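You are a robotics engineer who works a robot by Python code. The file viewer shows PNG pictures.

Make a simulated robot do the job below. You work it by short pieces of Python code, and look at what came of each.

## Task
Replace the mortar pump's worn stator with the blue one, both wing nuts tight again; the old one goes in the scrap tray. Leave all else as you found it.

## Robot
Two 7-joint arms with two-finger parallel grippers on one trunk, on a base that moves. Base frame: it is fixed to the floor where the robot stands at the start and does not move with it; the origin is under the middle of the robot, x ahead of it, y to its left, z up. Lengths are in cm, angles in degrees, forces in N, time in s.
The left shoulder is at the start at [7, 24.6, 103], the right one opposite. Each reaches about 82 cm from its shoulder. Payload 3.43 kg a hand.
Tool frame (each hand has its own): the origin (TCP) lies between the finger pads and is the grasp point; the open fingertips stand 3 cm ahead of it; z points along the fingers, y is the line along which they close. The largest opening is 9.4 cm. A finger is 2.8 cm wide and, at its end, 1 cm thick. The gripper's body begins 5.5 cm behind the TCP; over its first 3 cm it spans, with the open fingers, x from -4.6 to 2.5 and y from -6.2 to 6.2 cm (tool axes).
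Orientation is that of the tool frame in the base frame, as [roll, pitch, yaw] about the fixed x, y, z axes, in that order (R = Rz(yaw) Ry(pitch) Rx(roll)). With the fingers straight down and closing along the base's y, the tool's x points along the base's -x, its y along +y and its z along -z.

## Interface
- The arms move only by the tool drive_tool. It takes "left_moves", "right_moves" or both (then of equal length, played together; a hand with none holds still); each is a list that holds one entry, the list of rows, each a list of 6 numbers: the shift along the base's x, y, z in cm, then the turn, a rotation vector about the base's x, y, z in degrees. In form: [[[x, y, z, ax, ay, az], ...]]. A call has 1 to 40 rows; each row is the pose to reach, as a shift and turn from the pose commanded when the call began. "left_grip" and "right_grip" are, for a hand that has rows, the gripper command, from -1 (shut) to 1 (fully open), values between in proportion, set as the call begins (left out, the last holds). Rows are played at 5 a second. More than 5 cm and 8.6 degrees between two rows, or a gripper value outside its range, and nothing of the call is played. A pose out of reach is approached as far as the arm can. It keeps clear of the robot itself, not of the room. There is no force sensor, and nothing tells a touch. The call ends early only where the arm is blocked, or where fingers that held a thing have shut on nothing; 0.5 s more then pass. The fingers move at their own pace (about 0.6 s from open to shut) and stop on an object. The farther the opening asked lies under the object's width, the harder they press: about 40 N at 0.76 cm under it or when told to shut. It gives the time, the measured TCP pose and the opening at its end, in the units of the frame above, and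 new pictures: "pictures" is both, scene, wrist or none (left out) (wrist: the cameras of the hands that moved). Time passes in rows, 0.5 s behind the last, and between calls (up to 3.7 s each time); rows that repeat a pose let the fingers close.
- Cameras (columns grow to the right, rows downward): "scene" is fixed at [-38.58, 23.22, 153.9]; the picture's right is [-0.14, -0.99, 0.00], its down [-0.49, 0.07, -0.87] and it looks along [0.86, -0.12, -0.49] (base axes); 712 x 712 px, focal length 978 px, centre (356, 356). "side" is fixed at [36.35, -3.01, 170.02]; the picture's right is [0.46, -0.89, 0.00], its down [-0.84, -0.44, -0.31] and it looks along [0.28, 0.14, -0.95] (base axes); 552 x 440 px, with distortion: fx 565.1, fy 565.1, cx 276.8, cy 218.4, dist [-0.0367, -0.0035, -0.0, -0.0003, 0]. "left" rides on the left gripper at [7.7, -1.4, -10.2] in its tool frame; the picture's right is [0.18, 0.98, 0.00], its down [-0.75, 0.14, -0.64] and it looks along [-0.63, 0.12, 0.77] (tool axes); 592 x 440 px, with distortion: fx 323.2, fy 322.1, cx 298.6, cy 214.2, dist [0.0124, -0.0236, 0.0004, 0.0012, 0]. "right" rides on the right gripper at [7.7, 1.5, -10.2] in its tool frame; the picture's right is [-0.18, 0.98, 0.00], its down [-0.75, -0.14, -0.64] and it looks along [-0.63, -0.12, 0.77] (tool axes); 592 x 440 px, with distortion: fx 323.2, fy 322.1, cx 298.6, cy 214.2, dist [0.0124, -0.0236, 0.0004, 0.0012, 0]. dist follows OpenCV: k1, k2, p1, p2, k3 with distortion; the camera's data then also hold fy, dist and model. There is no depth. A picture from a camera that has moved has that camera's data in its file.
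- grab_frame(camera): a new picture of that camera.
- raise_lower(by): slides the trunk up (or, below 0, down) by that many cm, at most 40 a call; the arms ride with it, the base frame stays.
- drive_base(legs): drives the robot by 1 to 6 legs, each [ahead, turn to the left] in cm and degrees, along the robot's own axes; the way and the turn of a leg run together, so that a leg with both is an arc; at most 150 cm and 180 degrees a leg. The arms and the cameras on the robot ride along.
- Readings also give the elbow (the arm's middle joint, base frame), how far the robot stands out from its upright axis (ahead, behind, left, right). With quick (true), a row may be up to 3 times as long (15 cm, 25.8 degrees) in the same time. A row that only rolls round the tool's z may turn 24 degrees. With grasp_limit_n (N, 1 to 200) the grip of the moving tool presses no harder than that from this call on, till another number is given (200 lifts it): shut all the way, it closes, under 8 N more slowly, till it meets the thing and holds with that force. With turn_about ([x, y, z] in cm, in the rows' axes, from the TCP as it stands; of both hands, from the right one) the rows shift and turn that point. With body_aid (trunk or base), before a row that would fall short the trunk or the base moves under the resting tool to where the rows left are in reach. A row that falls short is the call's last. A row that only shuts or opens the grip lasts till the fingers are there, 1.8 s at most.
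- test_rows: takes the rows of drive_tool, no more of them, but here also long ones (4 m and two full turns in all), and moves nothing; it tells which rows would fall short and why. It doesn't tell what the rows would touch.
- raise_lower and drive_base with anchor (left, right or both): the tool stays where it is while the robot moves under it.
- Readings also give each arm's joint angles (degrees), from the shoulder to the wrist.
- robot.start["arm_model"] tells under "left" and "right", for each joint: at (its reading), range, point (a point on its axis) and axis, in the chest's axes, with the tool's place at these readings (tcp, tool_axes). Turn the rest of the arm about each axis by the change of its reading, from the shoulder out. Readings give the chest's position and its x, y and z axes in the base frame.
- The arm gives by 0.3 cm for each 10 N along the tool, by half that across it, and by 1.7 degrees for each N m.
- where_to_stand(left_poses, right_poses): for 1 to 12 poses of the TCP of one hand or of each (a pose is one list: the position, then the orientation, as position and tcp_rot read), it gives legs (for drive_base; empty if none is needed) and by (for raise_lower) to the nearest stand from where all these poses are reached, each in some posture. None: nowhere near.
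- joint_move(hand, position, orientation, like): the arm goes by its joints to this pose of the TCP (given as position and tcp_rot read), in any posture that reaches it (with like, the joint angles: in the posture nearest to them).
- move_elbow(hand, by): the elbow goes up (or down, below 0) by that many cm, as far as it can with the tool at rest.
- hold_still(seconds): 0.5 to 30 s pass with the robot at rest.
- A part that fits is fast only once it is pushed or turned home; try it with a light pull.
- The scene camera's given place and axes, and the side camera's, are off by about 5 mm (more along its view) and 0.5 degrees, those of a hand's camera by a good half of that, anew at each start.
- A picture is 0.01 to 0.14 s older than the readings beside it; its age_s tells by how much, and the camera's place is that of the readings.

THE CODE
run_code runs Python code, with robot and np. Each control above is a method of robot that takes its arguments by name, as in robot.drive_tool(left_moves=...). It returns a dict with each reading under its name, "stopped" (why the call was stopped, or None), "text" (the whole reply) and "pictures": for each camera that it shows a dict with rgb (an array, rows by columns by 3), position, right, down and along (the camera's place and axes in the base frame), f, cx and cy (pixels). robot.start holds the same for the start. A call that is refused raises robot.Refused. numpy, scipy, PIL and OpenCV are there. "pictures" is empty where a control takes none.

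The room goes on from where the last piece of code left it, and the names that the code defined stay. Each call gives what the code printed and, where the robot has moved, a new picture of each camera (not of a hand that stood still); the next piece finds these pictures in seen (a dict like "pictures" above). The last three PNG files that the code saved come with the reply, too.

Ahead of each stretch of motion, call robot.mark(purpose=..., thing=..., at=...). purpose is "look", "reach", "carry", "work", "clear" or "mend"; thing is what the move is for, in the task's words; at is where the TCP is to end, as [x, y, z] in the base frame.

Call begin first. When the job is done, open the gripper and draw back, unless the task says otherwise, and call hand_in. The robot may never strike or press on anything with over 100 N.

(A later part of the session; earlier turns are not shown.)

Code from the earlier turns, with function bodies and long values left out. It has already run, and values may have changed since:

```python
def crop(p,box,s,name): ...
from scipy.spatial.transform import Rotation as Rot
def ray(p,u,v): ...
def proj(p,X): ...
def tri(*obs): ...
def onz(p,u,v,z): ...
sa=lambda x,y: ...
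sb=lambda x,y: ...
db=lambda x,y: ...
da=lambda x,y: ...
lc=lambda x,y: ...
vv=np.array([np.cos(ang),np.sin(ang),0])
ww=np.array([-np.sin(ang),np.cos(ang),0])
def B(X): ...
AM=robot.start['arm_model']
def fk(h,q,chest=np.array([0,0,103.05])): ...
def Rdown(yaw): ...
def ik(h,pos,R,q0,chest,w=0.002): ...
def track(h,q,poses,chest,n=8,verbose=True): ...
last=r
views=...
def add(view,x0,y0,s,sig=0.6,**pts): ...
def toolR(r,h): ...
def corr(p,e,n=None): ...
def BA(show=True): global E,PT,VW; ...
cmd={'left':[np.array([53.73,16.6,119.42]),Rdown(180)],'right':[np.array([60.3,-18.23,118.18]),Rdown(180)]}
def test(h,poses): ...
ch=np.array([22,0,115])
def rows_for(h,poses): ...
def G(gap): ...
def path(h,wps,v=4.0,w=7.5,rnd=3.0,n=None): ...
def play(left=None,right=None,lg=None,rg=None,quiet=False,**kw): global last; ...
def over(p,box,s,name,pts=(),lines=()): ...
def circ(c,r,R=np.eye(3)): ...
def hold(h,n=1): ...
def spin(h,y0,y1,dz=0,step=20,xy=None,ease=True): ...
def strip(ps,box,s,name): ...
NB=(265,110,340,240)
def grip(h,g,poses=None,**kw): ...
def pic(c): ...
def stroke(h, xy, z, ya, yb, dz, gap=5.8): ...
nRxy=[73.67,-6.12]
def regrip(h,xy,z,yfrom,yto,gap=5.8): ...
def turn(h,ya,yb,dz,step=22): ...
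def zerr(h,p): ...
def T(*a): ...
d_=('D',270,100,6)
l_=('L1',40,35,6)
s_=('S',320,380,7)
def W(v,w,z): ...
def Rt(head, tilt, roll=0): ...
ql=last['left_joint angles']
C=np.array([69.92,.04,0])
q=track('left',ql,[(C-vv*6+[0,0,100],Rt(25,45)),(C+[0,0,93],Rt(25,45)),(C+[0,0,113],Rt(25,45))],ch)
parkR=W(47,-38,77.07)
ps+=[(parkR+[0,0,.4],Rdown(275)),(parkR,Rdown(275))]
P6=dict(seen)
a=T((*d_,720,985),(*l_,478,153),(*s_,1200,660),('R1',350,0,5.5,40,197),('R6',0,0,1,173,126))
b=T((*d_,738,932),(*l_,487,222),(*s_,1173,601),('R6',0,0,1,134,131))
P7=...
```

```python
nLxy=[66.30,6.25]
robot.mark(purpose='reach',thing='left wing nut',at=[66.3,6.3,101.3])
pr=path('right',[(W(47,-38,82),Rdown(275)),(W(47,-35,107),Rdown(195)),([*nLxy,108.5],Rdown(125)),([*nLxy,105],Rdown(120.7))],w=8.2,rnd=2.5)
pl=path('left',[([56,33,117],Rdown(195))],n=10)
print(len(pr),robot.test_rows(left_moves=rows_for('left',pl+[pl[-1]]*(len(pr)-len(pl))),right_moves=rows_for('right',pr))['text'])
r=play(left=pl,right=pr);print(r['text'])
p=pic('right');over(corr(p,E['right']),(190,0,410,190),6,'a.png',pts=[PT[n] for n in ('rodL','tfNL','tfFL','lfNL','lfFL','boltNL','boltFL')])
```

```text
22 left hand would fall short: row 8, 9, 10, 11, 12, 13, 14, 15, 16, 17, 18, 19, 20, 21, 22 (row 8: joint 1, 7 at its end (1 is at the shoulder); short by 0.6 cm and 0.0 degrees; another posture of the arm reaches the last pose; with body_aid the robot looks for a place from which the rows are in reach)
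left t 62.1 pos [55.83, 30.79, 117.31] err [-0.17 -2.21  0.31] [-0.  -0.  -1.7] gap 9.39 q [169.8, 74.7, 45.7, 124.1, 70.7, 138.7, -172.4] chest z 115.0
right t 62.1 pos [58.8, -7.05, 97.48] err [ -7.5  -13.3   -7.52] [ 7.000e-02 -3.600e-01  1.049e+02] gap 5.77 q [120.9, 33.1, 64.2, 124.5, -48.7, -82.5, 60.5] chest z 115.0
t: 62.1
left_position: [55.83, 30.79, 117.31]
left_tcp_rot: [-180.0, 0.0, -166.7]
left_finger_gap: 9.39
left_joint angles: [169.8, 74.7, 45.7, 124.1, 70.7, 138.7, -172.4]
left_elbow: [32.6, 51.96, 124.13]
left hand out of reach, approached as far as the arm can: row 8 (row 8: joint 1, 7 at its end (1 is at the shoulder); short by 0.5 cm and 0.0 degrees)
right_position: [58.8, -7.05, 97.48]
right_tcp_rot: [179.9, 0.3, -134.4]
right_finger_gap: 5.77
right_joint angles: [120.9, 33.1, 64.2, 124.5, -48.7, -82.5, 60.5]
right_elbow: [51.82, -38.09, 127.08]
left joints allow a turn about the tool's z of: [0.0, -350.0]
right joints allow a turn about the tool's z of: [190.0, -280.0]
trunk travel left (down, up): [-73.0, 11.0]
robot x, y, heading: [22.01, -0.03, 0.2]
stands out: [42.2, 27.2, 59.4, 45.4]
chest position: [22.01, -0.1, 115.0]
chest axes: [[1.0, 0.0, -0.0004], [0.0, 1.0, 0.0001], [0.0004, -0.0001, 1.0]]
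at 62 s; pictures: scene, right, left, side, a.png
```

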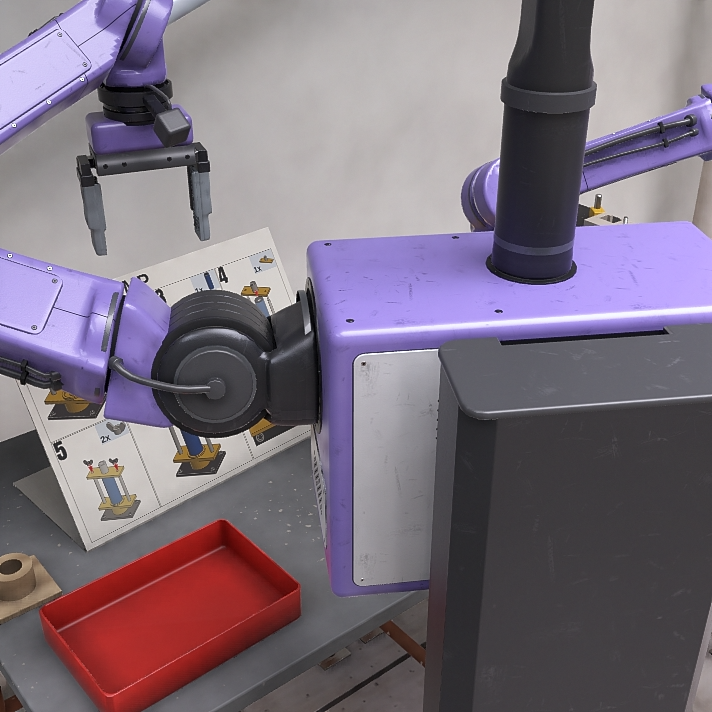

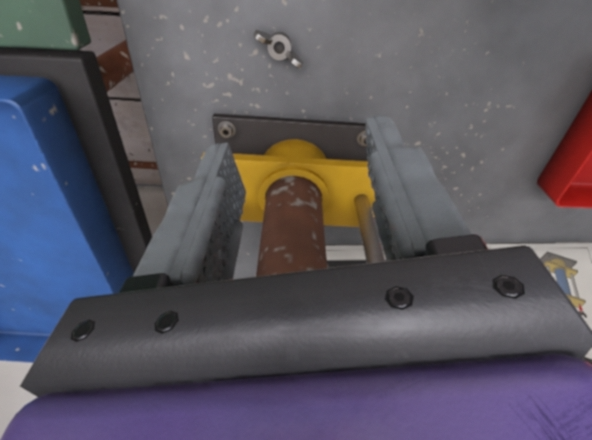

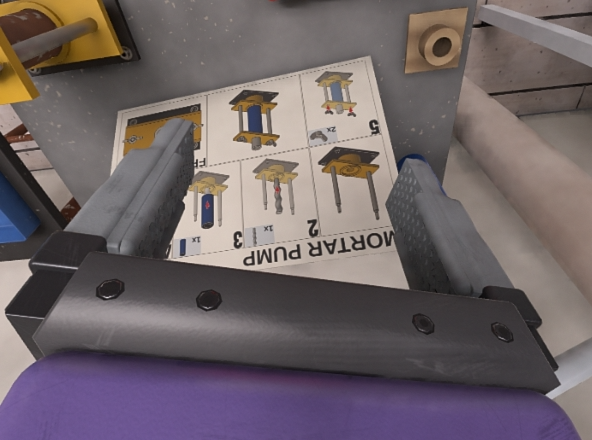

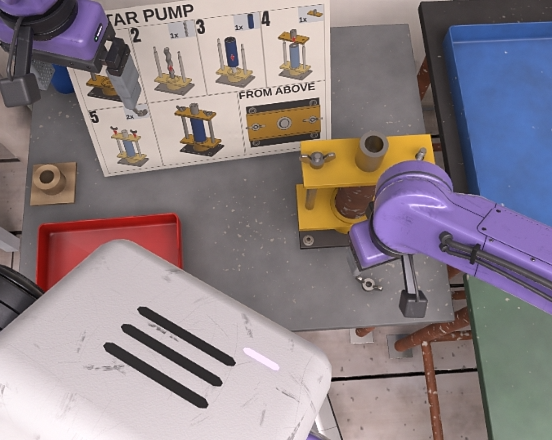

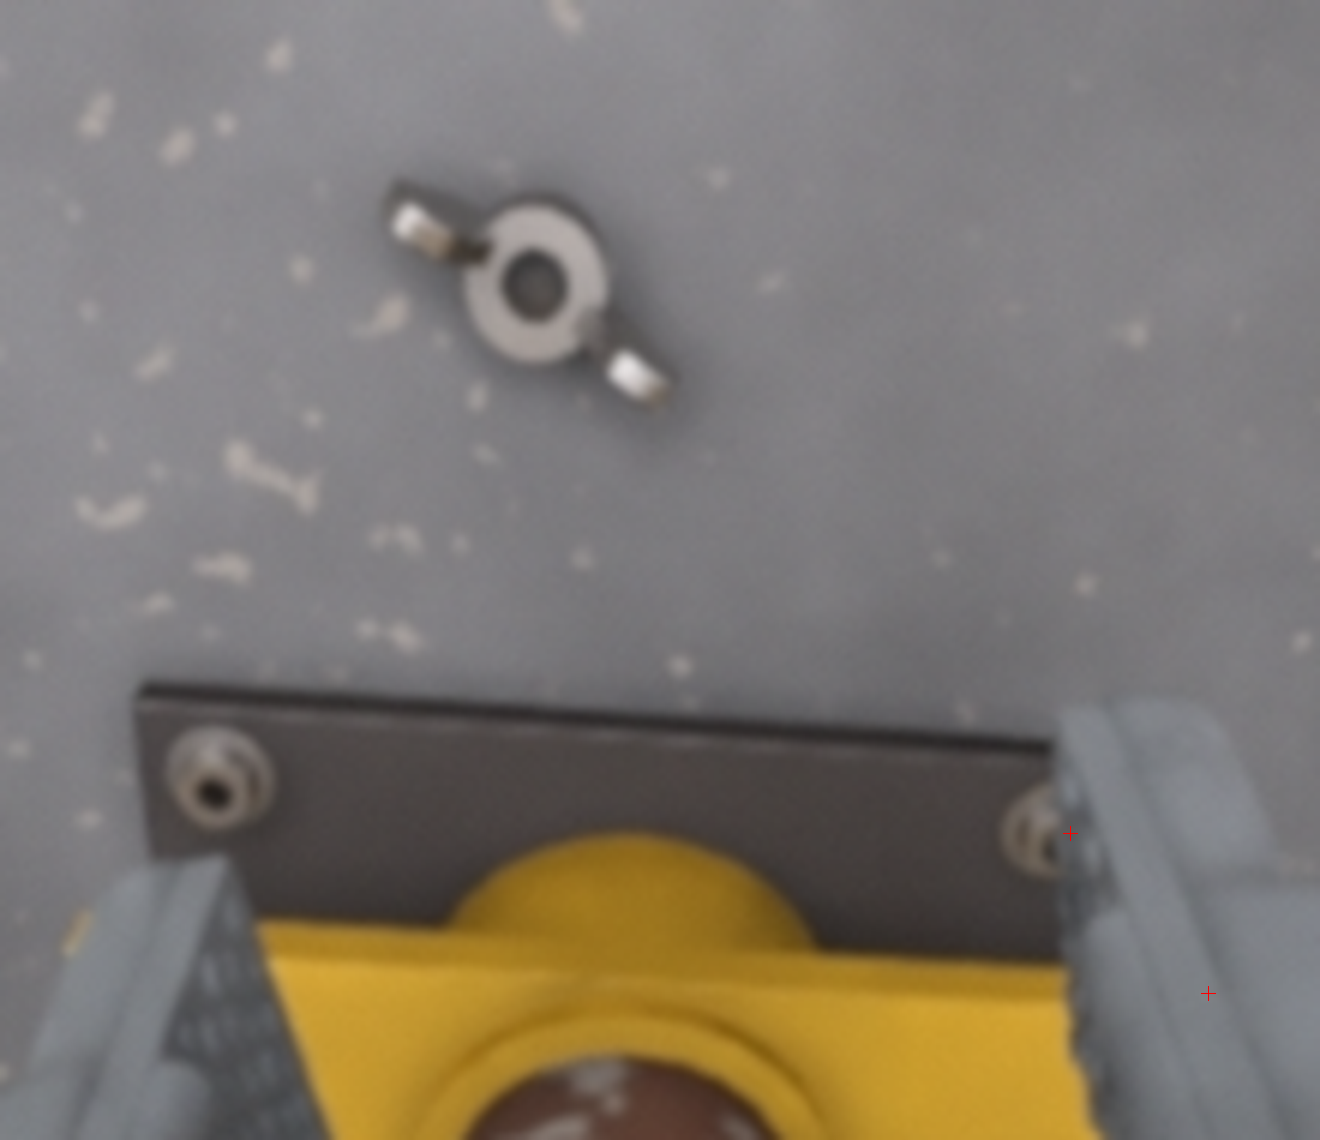

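```python
P8=dict(seen)
yaw=lambda R:np.degrees(np.arctan2(R[1,0],R[0,0]))%360
print(pr[7][0],yaw(pr[7][1]),pl[7][0],yaw(pl[7][1]))
cmd['right']=[pr[7][0].copy(),pr[7][1]];cmd['left']=[pl[7][0].copy(),pl[7][1]]
assert np.linalg.norm(cmd['right'][0]-last['right_position'])<.4
_play=play
def play(left=None,right=None,check=True,**kw):
    if check and max(len(left or []),len(right or []))>3:
        n=max(len(left or []),len(right or []))
        t=robot.test_rows(**{h+'_moves':rows_for(h,ps+[ps[-1]]*(n-len(ps))) for h,ps in (('left',left),('right',right)) if ps})['text']
        assert 'every row is in reach' in t,t
    r=_play(left=left,right=right,**kw)
    assert 'out of reach' not in r['text'] and not r['stopped'],r['text']
    return r
r=play(right=pr[8:]);print(r['text'])
p=pic('right');over(corr(p,E['right']),(190,0,410,190),6,'a.png',pts=[PT[n] for n in ('rodL','tfNL','tfFL','lfNL','lfFL','boltNL','boltFL')])
```

```text
[58.88125487 -6.98503359 97.42008197] 225.65573770491798 [ 55.76061818  31.27054545 117.2552    ] 193.41819111811208
right t 65.4 pos [66.31, 6.18, 104.89] err [ 0.01 -0.07 -0.11] [-0.15  0.26 -0.1 ] gap 5.77 q [139.9, -4.9, 51.0, 87.5, -8.7, -77.0, 140.1] chest z 115.04
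t: 65.4
left_position: [55.82, 30.84, 117.32]
left_tcp_rot: [179.9, 0.1, -166.7]
left_finger_gap: 9.39
left_joint angles: [169.7, 74.7, 45.7, 124.1, 70.6, 138.6, -172.4]
left_elbow: [32.6, 51.96, 124.13]
right_position: [66.31, 6.18, 104.89]
right_tcp_rot: [-179.7, 0.0, 120.6]
right_finger_gap: 5.77
right_joint angles: [139.9, -4.9, 51.0, 87.5, -8.7, -77.0, 140.1]
right_elbow: [49.07, -19.8, 135.94]
right joints allow a turn about the tool's z of: [40.0, -360.0]
trunk travel left (down, up): [-73.0, 11.0]
robot x, y, heading: [22.01, -0.03, 0.2]
stands out: [49.9, 27.2, 59.4, 30.9]
chest position: [21.98, -0.06, 115.04]
chest axes: [[1.0, 0.0, -0.0001], [0.0, 1.0, -0.0002], [0.0001, 0.0002, 1.0]]
at 65 s; pictures: scene, right, side, a.png
```

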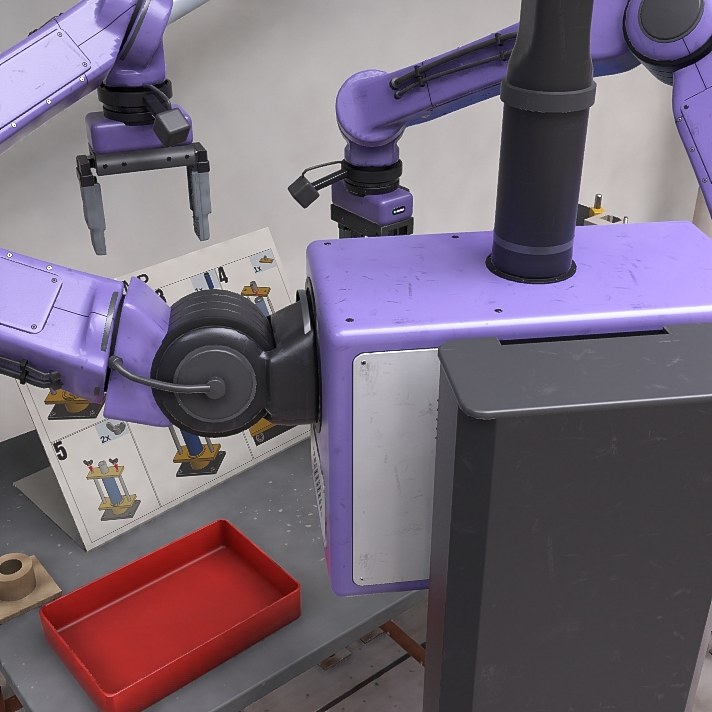

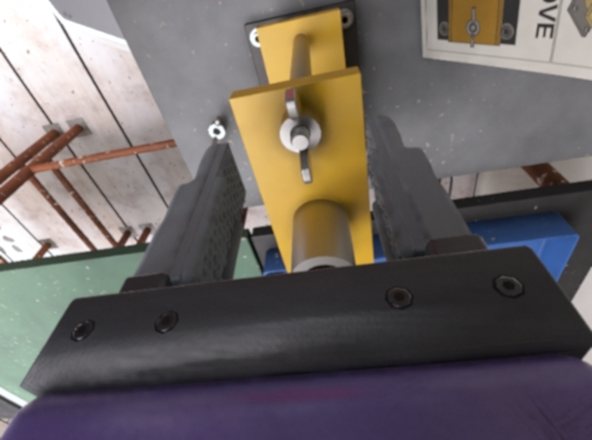

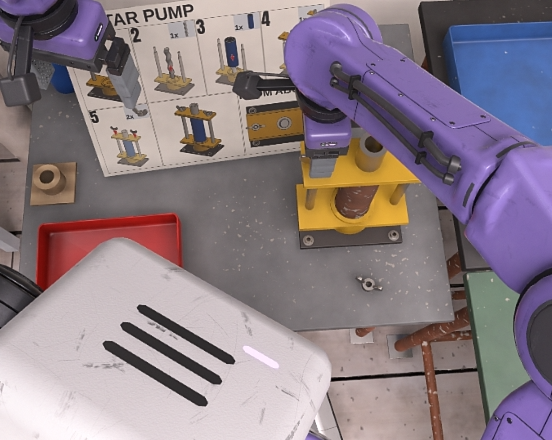

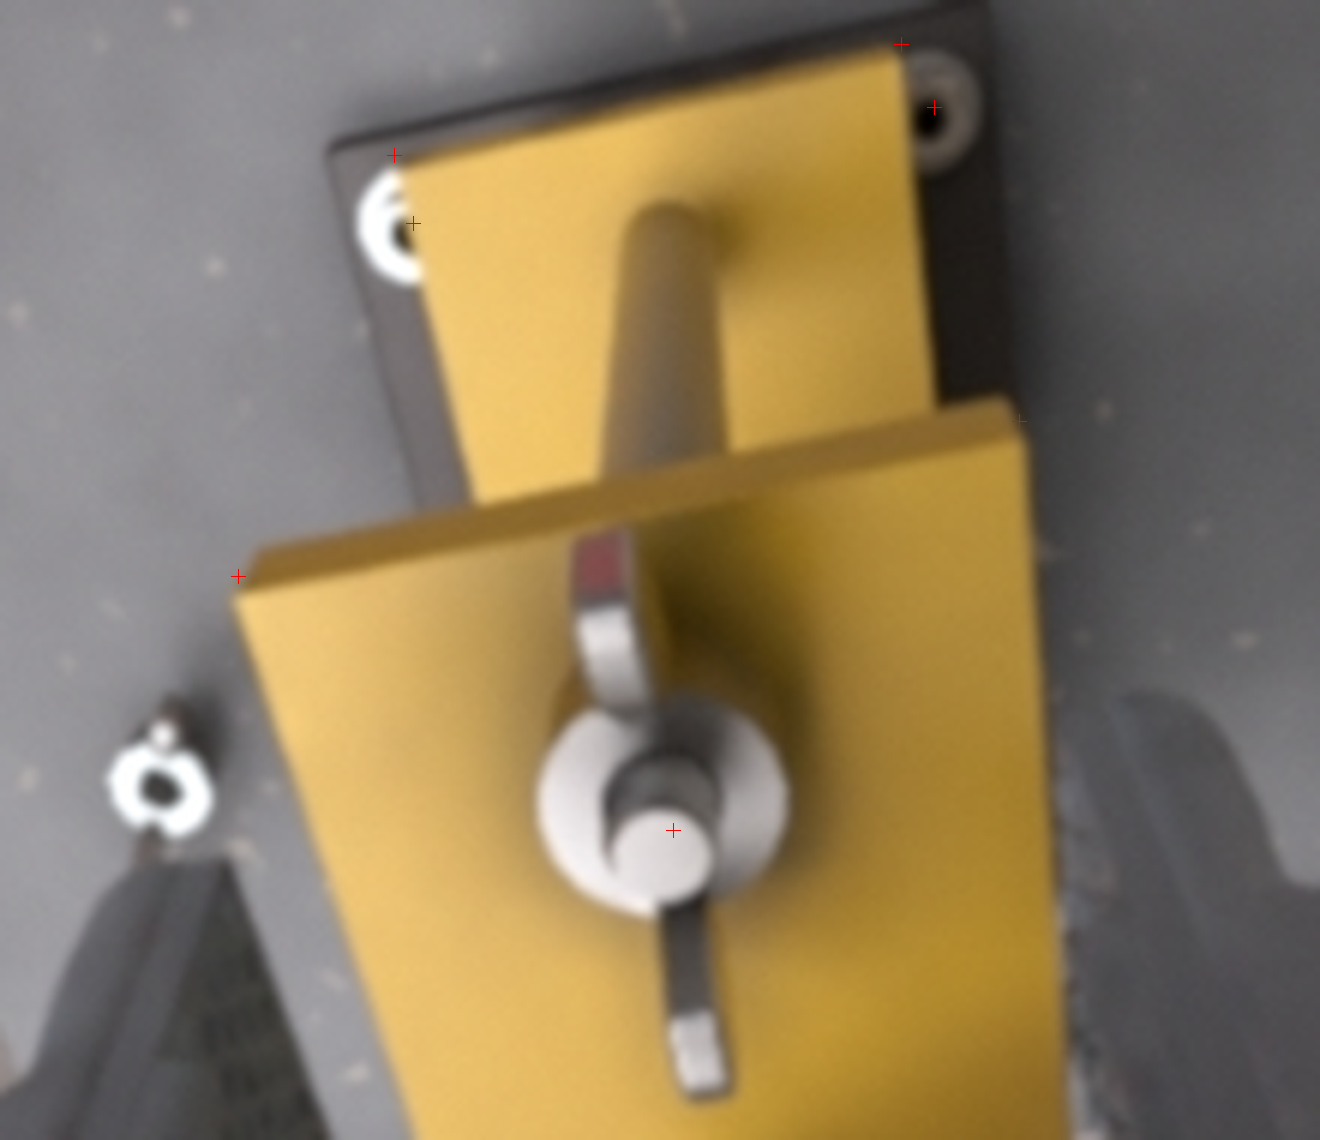

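```python
views['R9']=('right',p)
add('R9',190,0,6,rodL=(662,856),tfNL=(232,597),tfFL=(1024,436),lfNL=(397,170),lfFL=(901,54),boltFL=(928,118),bNL=(326,153),nutR=(161,790))
views['R8']=('right',P8['right']);add('R8',190,0,6,boltNR=(212,794),bNR=(134,702),nutR=(535,286))
add('R6',0,0,1,boltNR=(69,192));add('R6',265,110,6,nutR=(215,371))
BA(False);print(E['right'].round(2),{n:PT[n].round(2) for n in('rodL','rodR','outlet','nutR','tfNL','lfNL')},parkR)
nLxy=(PT['rodL'][:2]+[.04,0]).tolist()
r=play(right=path('right',[([*nLxy,101.28],Rdown(120.7))],v=2,rnd=1))
strip([pic('right'),P7],NB,6,'a.png')
test('right',[(cmd['right'][0],Rdown(y)) for y in (200,280,360,440,480,490,500,510,520)]);
```

```text
[-0.07  0.02  0.45 -0.49 -0.3   0.07] {'rodL': array([ 66.23,   6.09, 100.23]), 'rodR': array([ 73.62,  -6.13, 100.21]), 'outlet': array([ 6.9940e+01, -2.0000e-02,  1.0319e+02]), 'nutR': array([59.81, -8.62, 75.38]), 'tfNL': array([62.23,  6.06, 98.04]), 'lfNL': array([61.74,  5.8 , 79.85])} [59.82874402 -8.57446143 77.07      ]
right t 66.4 pos [66.37, 6.16, 101.36] err [0.1  0.07 0.08] [-0.24  0.21 -0.1 ] gap 5.77 q [137.0, -5.8, 49.4, 89.4, -12.9, -71.4, 139.5] chest z 115.0
right hand would fall short: row 8, 9 (row 8: joint 6, 7 at its end (1 is at the shoulder); short by 0.2 cm and 7.0 degrees; another posture of the arm reaches the last pose; with body_aid the robot looks for a place from which the rows are in reach)
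at 66 s; pictures: scene, right, side, a.png
```

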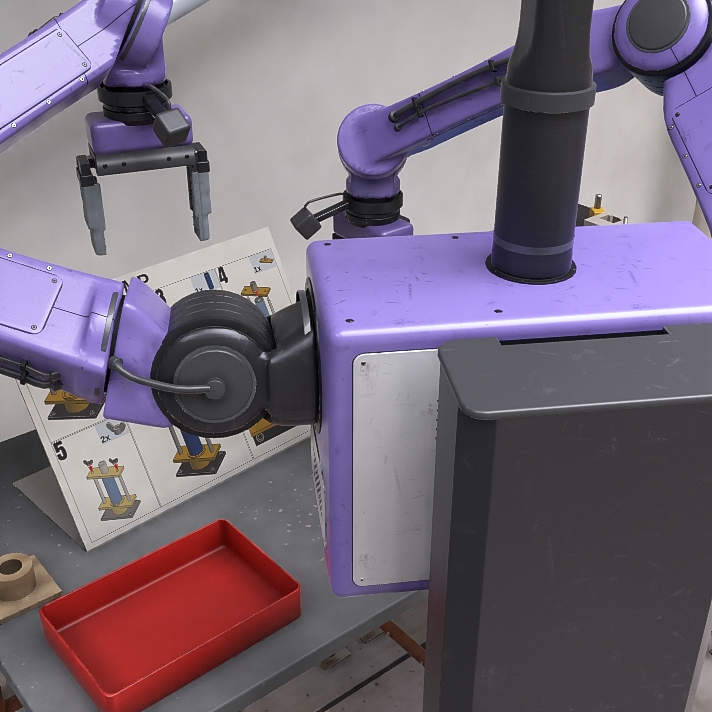

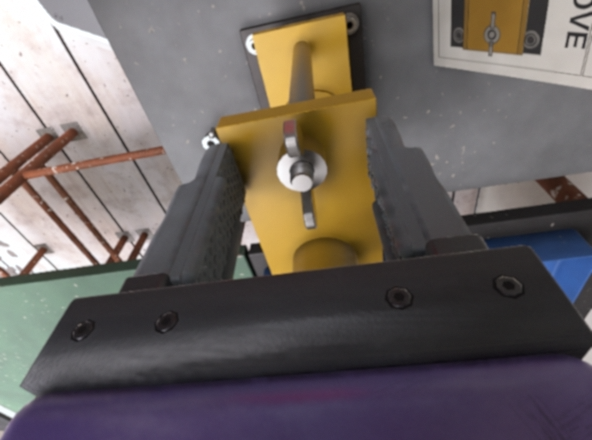

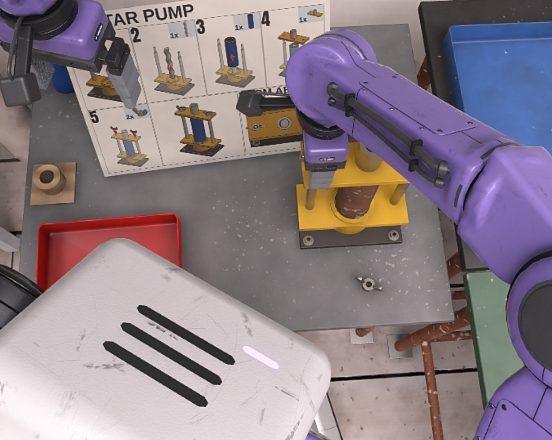

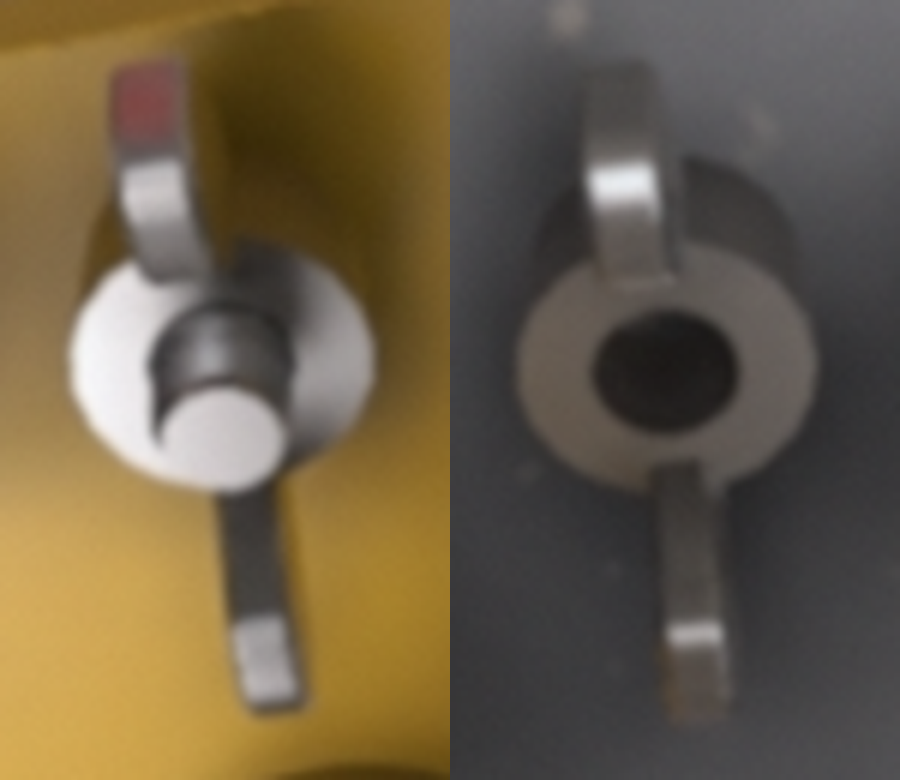

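```python
nLxy=[66.30,6.13]
r=grip('right',-1,poses=[(np.array([*nLxy,101.28]),Rdown(120.7))]*2)
assert 1.7<r['right_finger_gap']<2.3
robot.mark(purpose='work',thing='left wing nut',at=[66.3,6.1,102.3])
ps=[turn('right',120.7,470.7,.15)];tot=350;z=101.28+.146
for k in range(3):
    regrip('right',nLxy,z,470.7,110.7)
    yb=470.7 if k<2 else 488
    ps.append(turn('right',110.7,yb,.17 if k<2 else .5));tot+=yb-110.7;z+=.15
    print(tot,zerr('right',ps[-1]))
strip(ps,NB,4.5,'a.png')
```

```text
right t 67.4 pos [66.42, 6.18, 101.33] err [0.12 0.05 0.05] [-0.19  0.12 -0.1 ] gap 1.96 q [136.9, -5.9, 49.4, 89.3, -12.9, -71.3, 139.5] chest z 115.0
right t 71.5 pos [66.26, 6.19, 101.37] err [-0.04  0.06 -0.06] [-0.06 -0.13  0.2 ] gap 1.96 q [75.3, 4.5, 113.7, 89.6, -47.8, -145.6, -153.6] chest z 115.03
right t 76.1 pos [66.29, 6.12, 101.27] err [-0.01 -0.01 -0.16] [ 0.04 -0.09  0.1 ] gap 5.77 q [139.3, -7.6, 47.1, 89.6, -9.4, -69.4, 146.3] chest z 115.04
right t 76.6 pos [66.27, 6.16, 101.29] err [-0.03  0.03 -0.14] [ 0.04 -0.09  0.1 ] gap 1.98 q [139.2, -7.7, 47.1, 89.4, -9.3, -69.5, 146.3] chest z 115.04
right t 80.9 pos [66.36, 6.14, 101.6] err [0.06 0.01 0.  ] [-0.15 -0.16  0.2 ] gap 1.97 q [74.9, 4.0, 114.4, 89.4, -47.2, -147.3, -152.5] chest z 115.06
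710.0 -0.07
right t 85.4 pos [66.39, 6.12, 101.62] err [ 0.09 -0.01  0.04] [-0.22  0.02  0.1 ] gap 5.74 q [139.1, -7.4, 47.6, 89.2, -9.6, -70.5, 146.9] chest z 114.91
right t 86.2 pos [66.37, 6.14, 101.61] err [0.07 0.01 0.03] [-0.22  0.02 -0.  ] gap 1.96 q [139.1, -7.5, 47.6, 89.2, -9.5, -70.5, 146.9] chest z 114.91
right t 90.4 pos [66.19, 6.19, 101.68] err [-0.11  0.06 -0.07] [-0.19 -0.07  0.1 ] gap 1.96 q [76.8, 4.7, 112.5, 89.2, -47.5, -144.0, -154.6] chest z 115.08
1070.0 -0.08
right t 95.0 pos [66.39, 6.07, 101.71] err [ 0.09 -0.06 -0.02] [-0.26  0.12 -0.  ] gap 5.77 q [141.2, -9.3, 45.3, 89.1, -5.7, -69.3, 143.8] chest z 115.07
right t 95.8 pos [66.34, 6.07, 101.73] err [ 0.04 -0.06  0.  ] [-0.04  0.09  0.2 ] gap 1.98 q [141.2, -9.2, 45.4, 89.3, -5.7, -69.1, 143.7] chest z 115.07
right t 100.2 pos [66.31, 6.05, 102.02] err [ 0.01 -0.08 -0.21] [-0.12  0.16  0.  ] gap 1.98 q [74.3, 3.6, 115.7, 89.2, -45.5, -150.1, -167.7] chest z 115.05
1447.3 -0.34
at 100 s; pictures: scene, right, side, a.png
```

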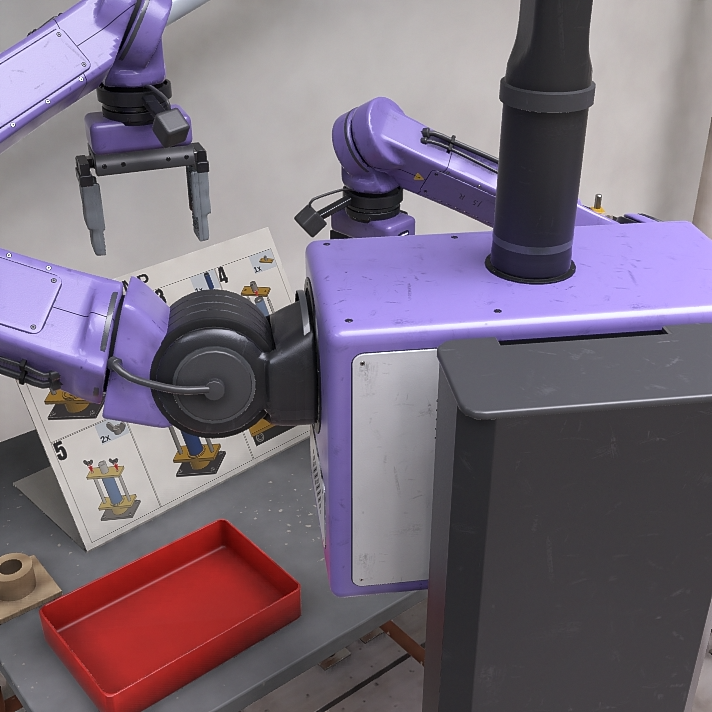

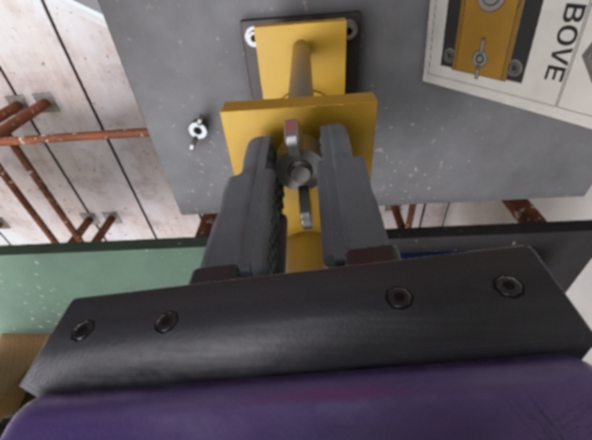

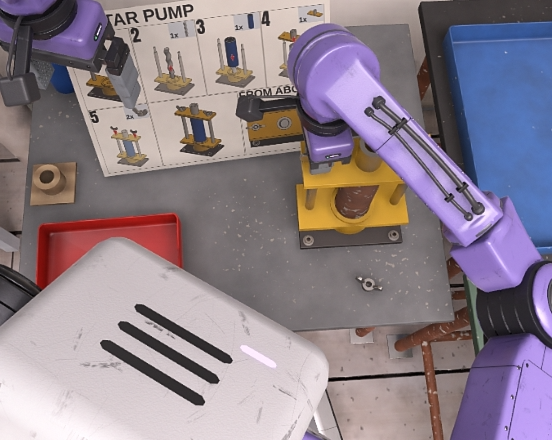

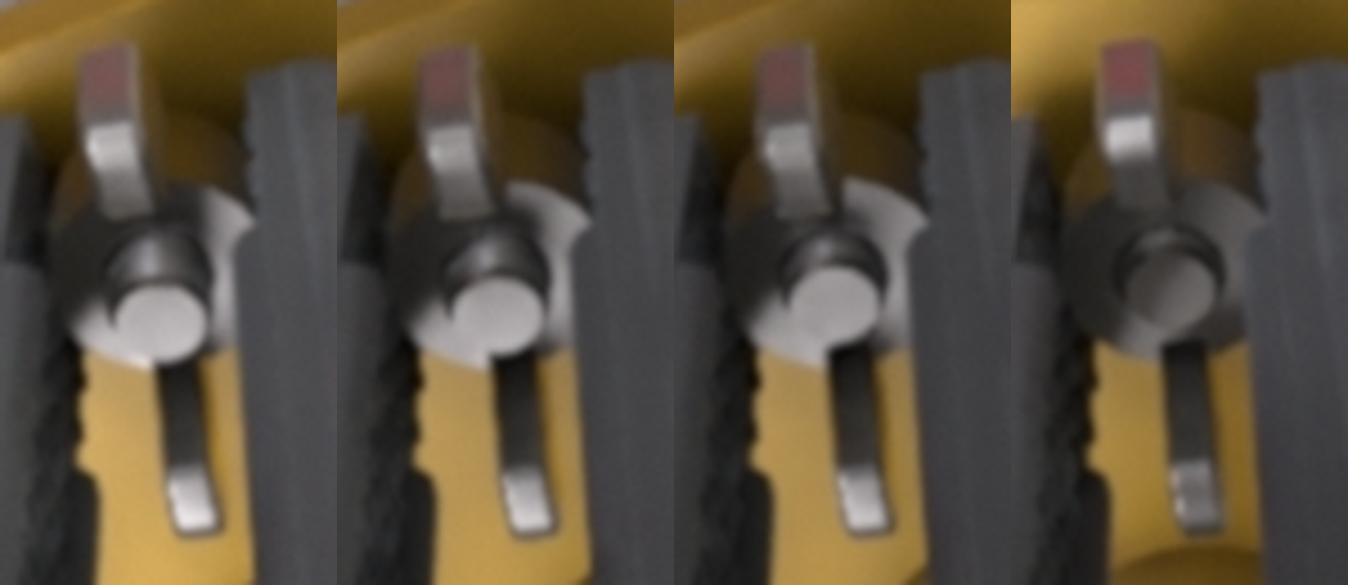

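```python
ps=[regrip('right',nLxy,101.88,488,128)]
ps.append(turn('right',128,328,.45));print(1647,zerr('right',ps[-1]));yl=328
if zerr('right',ps[-1])<-.17:
    ps.append(turn('right',328,440,.05));print(1759,zerr('right',ps[-1]));yl=440
strip(ps,NB,6,'a.png')
```

```text
right t 105.0 pos [66.25, 6.24, 101.9] err [-0.05  0.11  0.02] [-0.14  0.02 -0.1 ] gap 5.8 q [138.6, -6.6, 48.5, 89.2, -10.6, -71.3, 130.7] chest z 115.11
right t 105.8 pos [66.25, 6.28, 101.95] err [-0.05  0.15  0.07] [-0.14  0.02 -0.1 ] gap 1.94 q [138.7, -6.6, 48.5, 89.2, -10.5, -71.4, 130.7] chest z 115.01
right t 108.7 pos [66.4, 6.19, 102.24] err [ 0.1   0.06 -0.09] [-0.12  0.19  0.1 ] gap 1.94 q [102.2, 9.0, 87.2, 88.8, -42.7, -108.9, -33.7] chest z 115.04
1647 -0.01
at 109 s; pictures: scene, right, side, a.png
```

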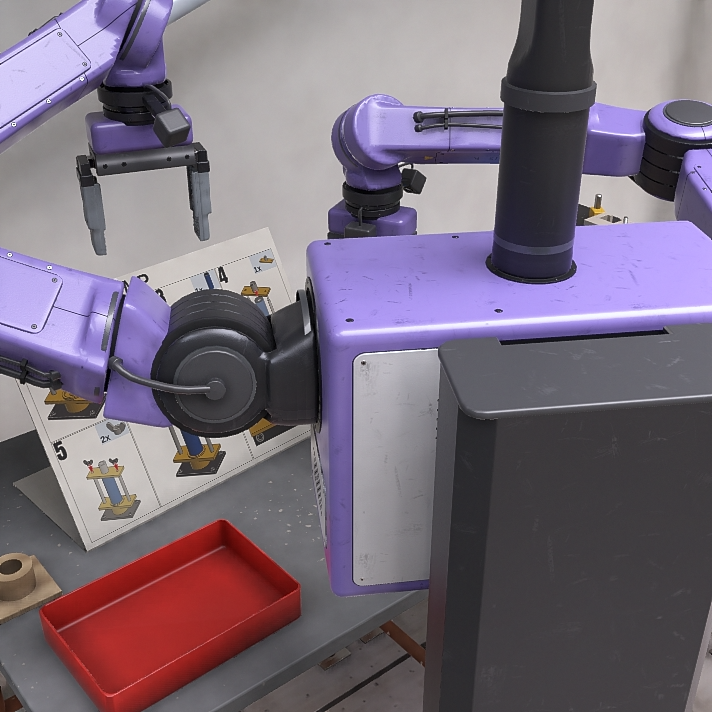

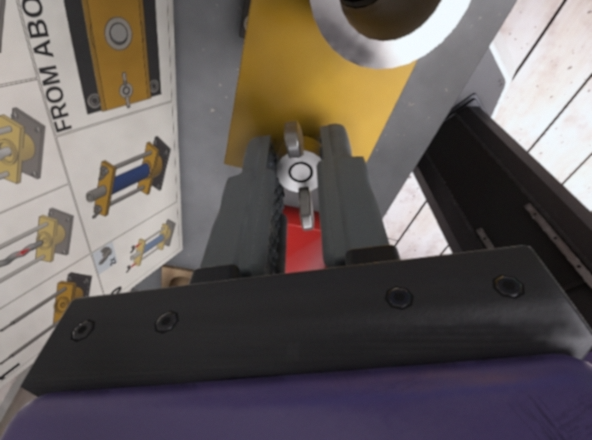

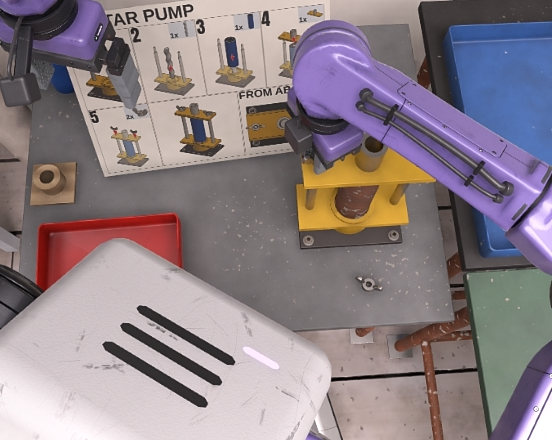

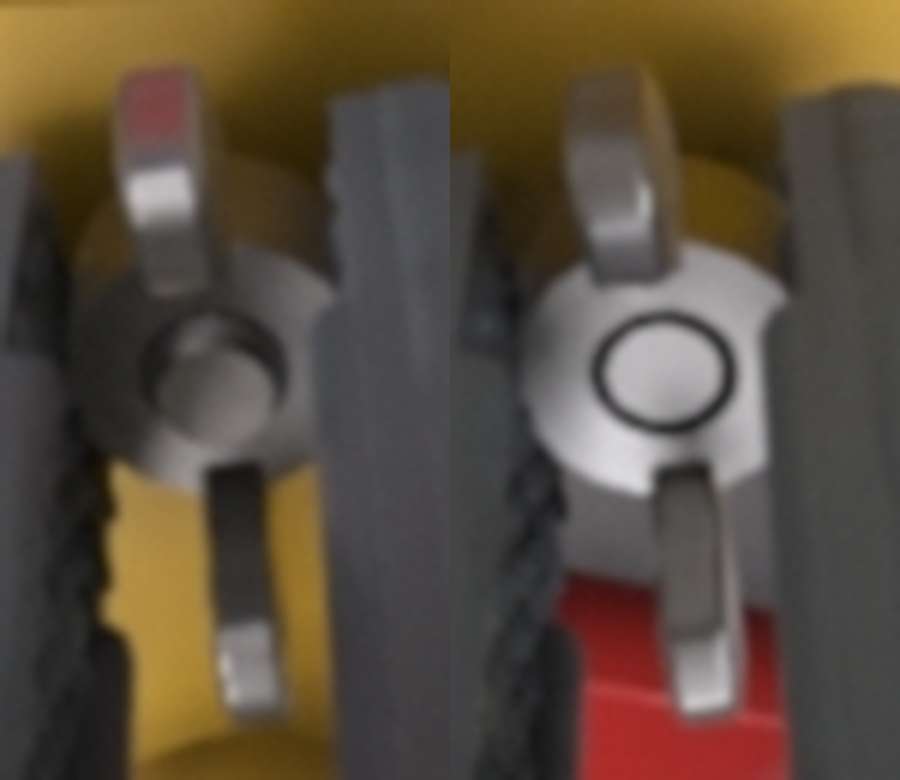

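```python
parkL=W(47,-28,77.07)
robot.mark(purpose='carry',thing='left wing nut',at=parkL.round(1).tolist())
ps=path('right',[([*nLxy,106.5],Rdown(328)),(W(47,-28,105),Rdown(310)),(W(47,-28,80),Rdown(290)),(parkL+[0,0,1],Rdown(290))],w=8.2,rnd=2.5)
ps+=[(parkL+[0,0,.4],Rdown(290)),(parkL,Rdown(290))]
r=play(right=ps,pictures='wrist');pa=r['pictures']['right']
assert r['right_finger_gap']>1.7
r=grip('right',G(6.0),pictures='wrist');P10=r['pictures']['right']
strip([pa,P10,P7],NB,6,'a.png')
```

```text
right t 112.1 pos [54.81, -0.01, 77.14] err [ 0.1  -0.03  0.07] [-0.07  0.19 -0.  ] gap 1.94 q [84.3, 15.9, 62.5, 111.1, -84.8, -77.3, 11.8] chest z 115.04
right t 112.6 pos [54.82, -0.0, 77.13] err [ 0.11 -0.02  0.06] [-0.07  0.19 -0.  ] gap 5.97 q [84.3, 15.9, 62.5, 111.0, -84.8, -77.2, 11.8] chest z 115.04
at 113 s; pictures: scene, right, side, a.png
```

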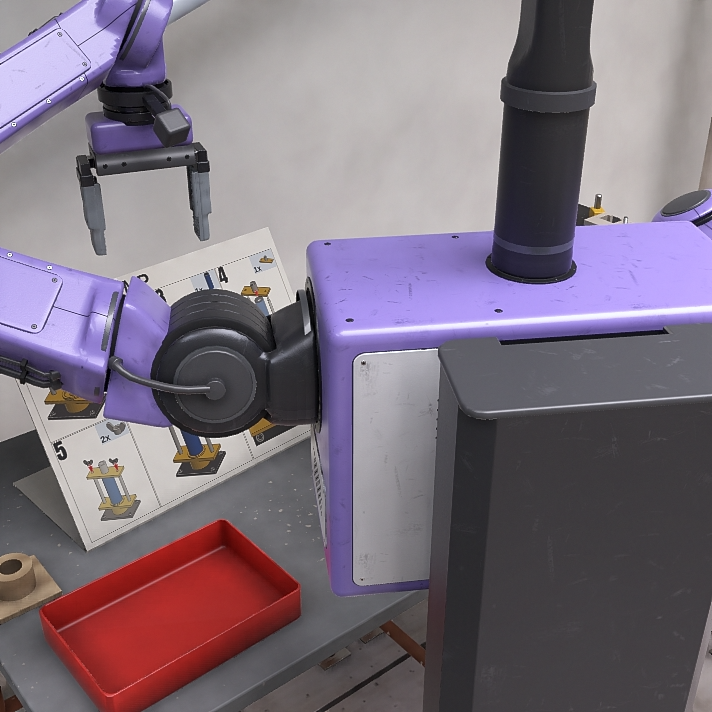

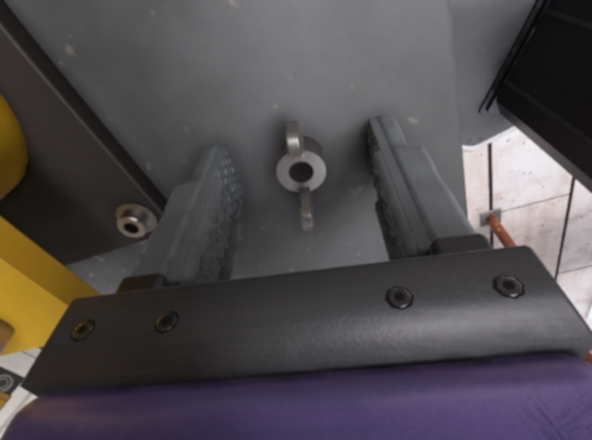

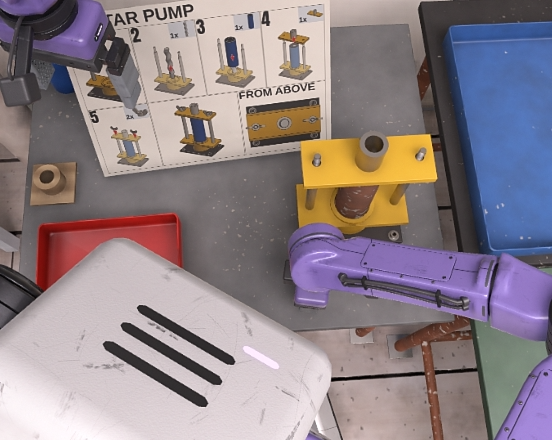

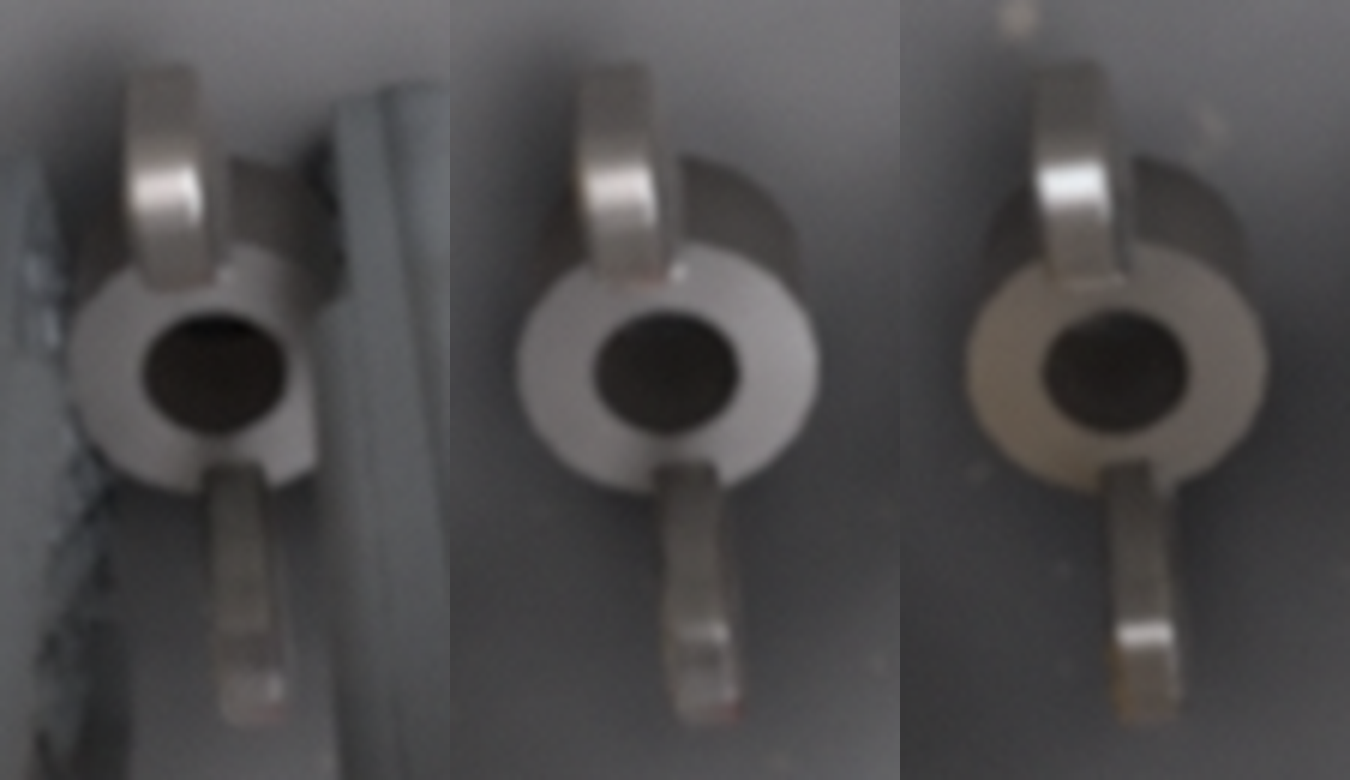

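```python
C=np.array([69.98,0.0,0])
robot.mark(purpose='reach',thing='top flange of the mortar pump',at=[70,0,101.6])
ps=path('right',[(W(47,-28,82),Rdown(290)),(W(47.5,-31,108.5),Rdown(240)),(C+[0,0,109.5],Rdown(211)),(C+[0,0,101.6],Rdown(211))],w=8.2,rnd=2.5)
r=play(right=ps,pictures='wrist');P11=r['pictures']['right']
over(corr(P11,E['right']),(100,60,500,300),3.3,'a.png',pts=[PT[n] for n in ('rodL','rodR','tfNL','tfNR','outlet')],lines=[circ(C+[0,0,103.15],1.8)])
```

```text
right t 116.2 pos [69.89, -0.0, 101.7] err [-0.09  0.    0.1 ] [-0. -0.  0.] gap 5.97 q [119.0, 14.2, 66.0, 91.1, -34.8, -89.6, 62.2] chest z 115.0
at 116 s; pictures: scene, right, side, a.png
```

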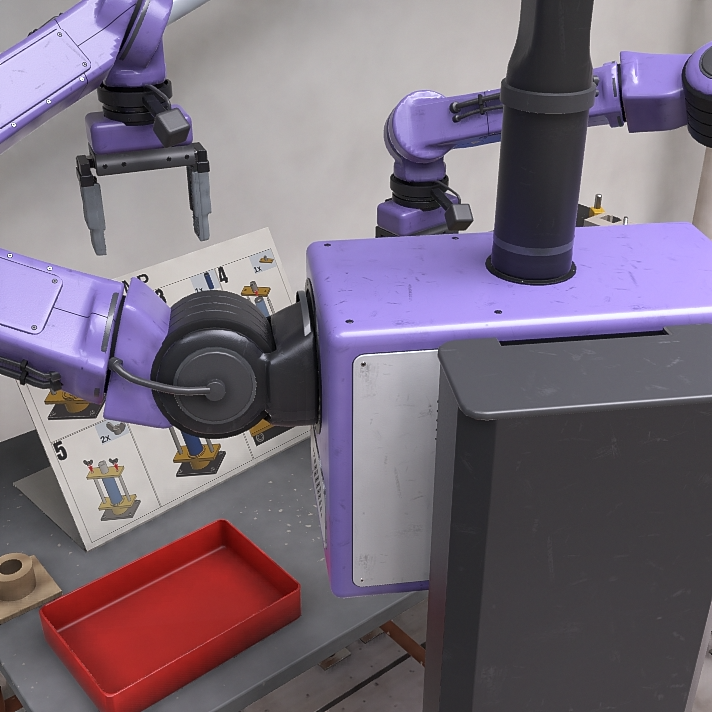

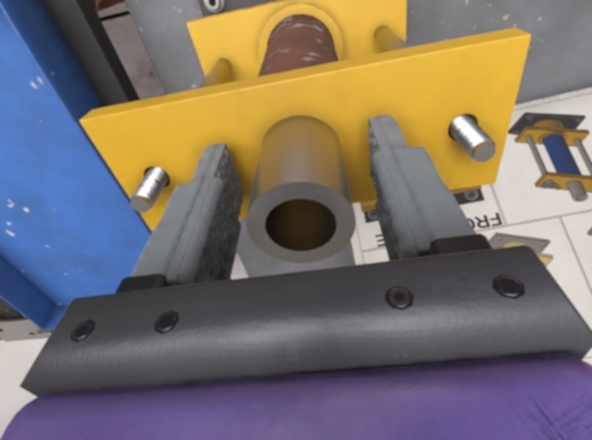

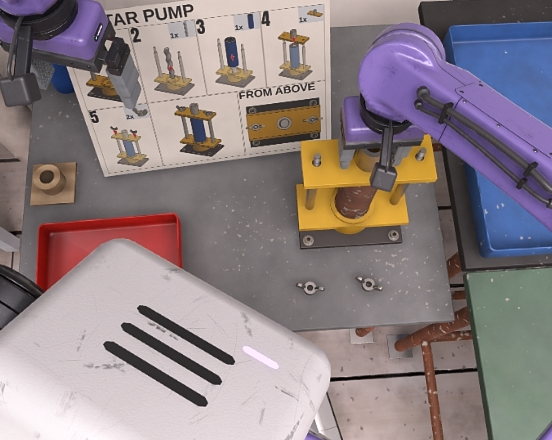

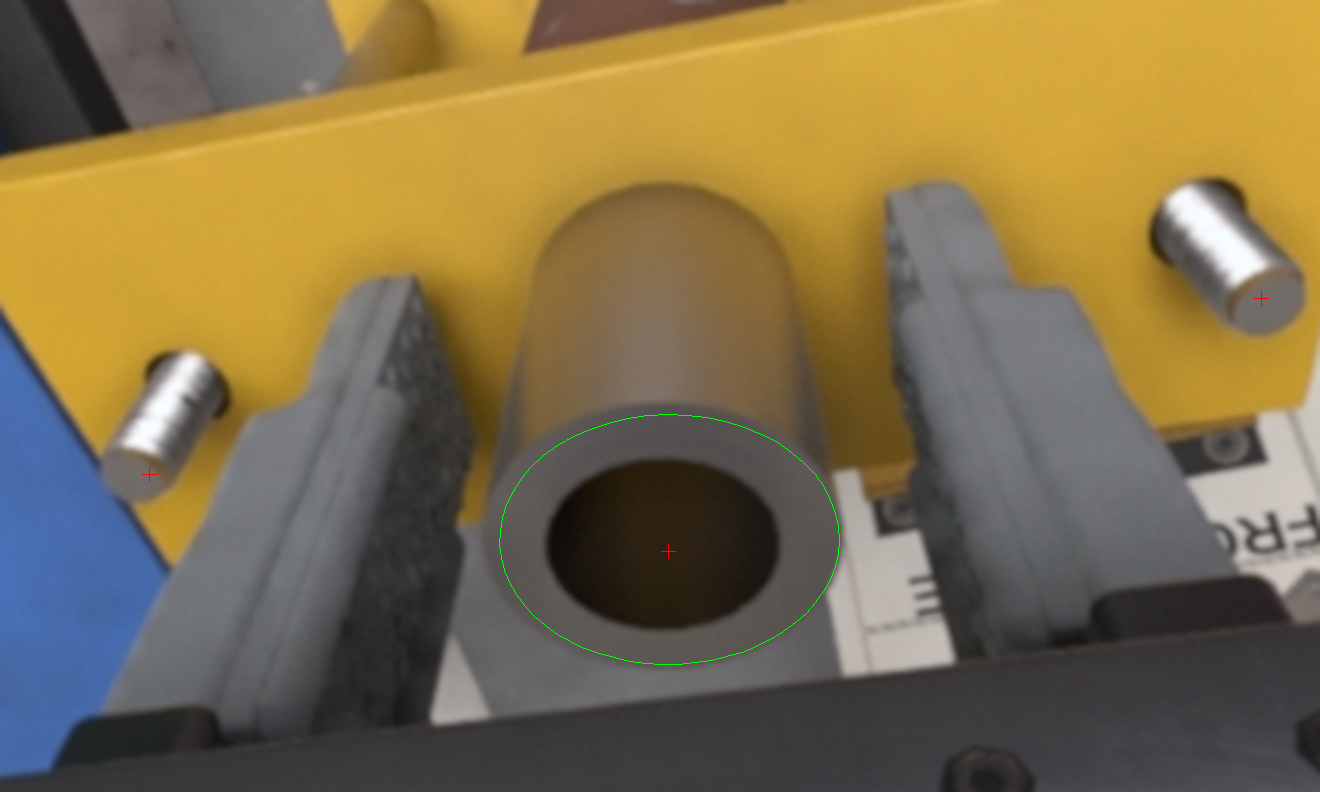

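```python
r=grip('right',-1,pictures='wrist');P12=r['pictures']['right']
robot.mark(purpose='carry',thing='top flange of the mortar pump',at=[68,-27,108])
r=play(right=[(C+[0,0,101.6+d],Rdown(211)) for d in (.4,1.2,2.4,3.8,5.2,6)],pictures='wrist');P13=r['pictures']['right']
strip([P12,P13],(60,0,560,300),1.4,'a.png')
crop(pic('side'),(270,100,460,270),5,'b.png')
```

```text
right t 117.2 pos [69.91, -0.02, 101.68] err [-0.07 -0.02  0.08] [-0.  -0.   0.1] gap 3.8 q [119.0, 14.2, 66.0, 91.0, -34.9, -89.5, 62.2] chest z 115.0
right t 119.8 pos [69.89, 0.08, 107.65] err [-0.09  0.08  0.05] [ 0.03  0.14 -0.  ] gap 3.8 q [123.8, 14.5, 69.0, 88.3, -26.9, -97.5, 63.6] chest z 114.99
at 120 s; pictures: scene, right, side, a.png, b.png
```

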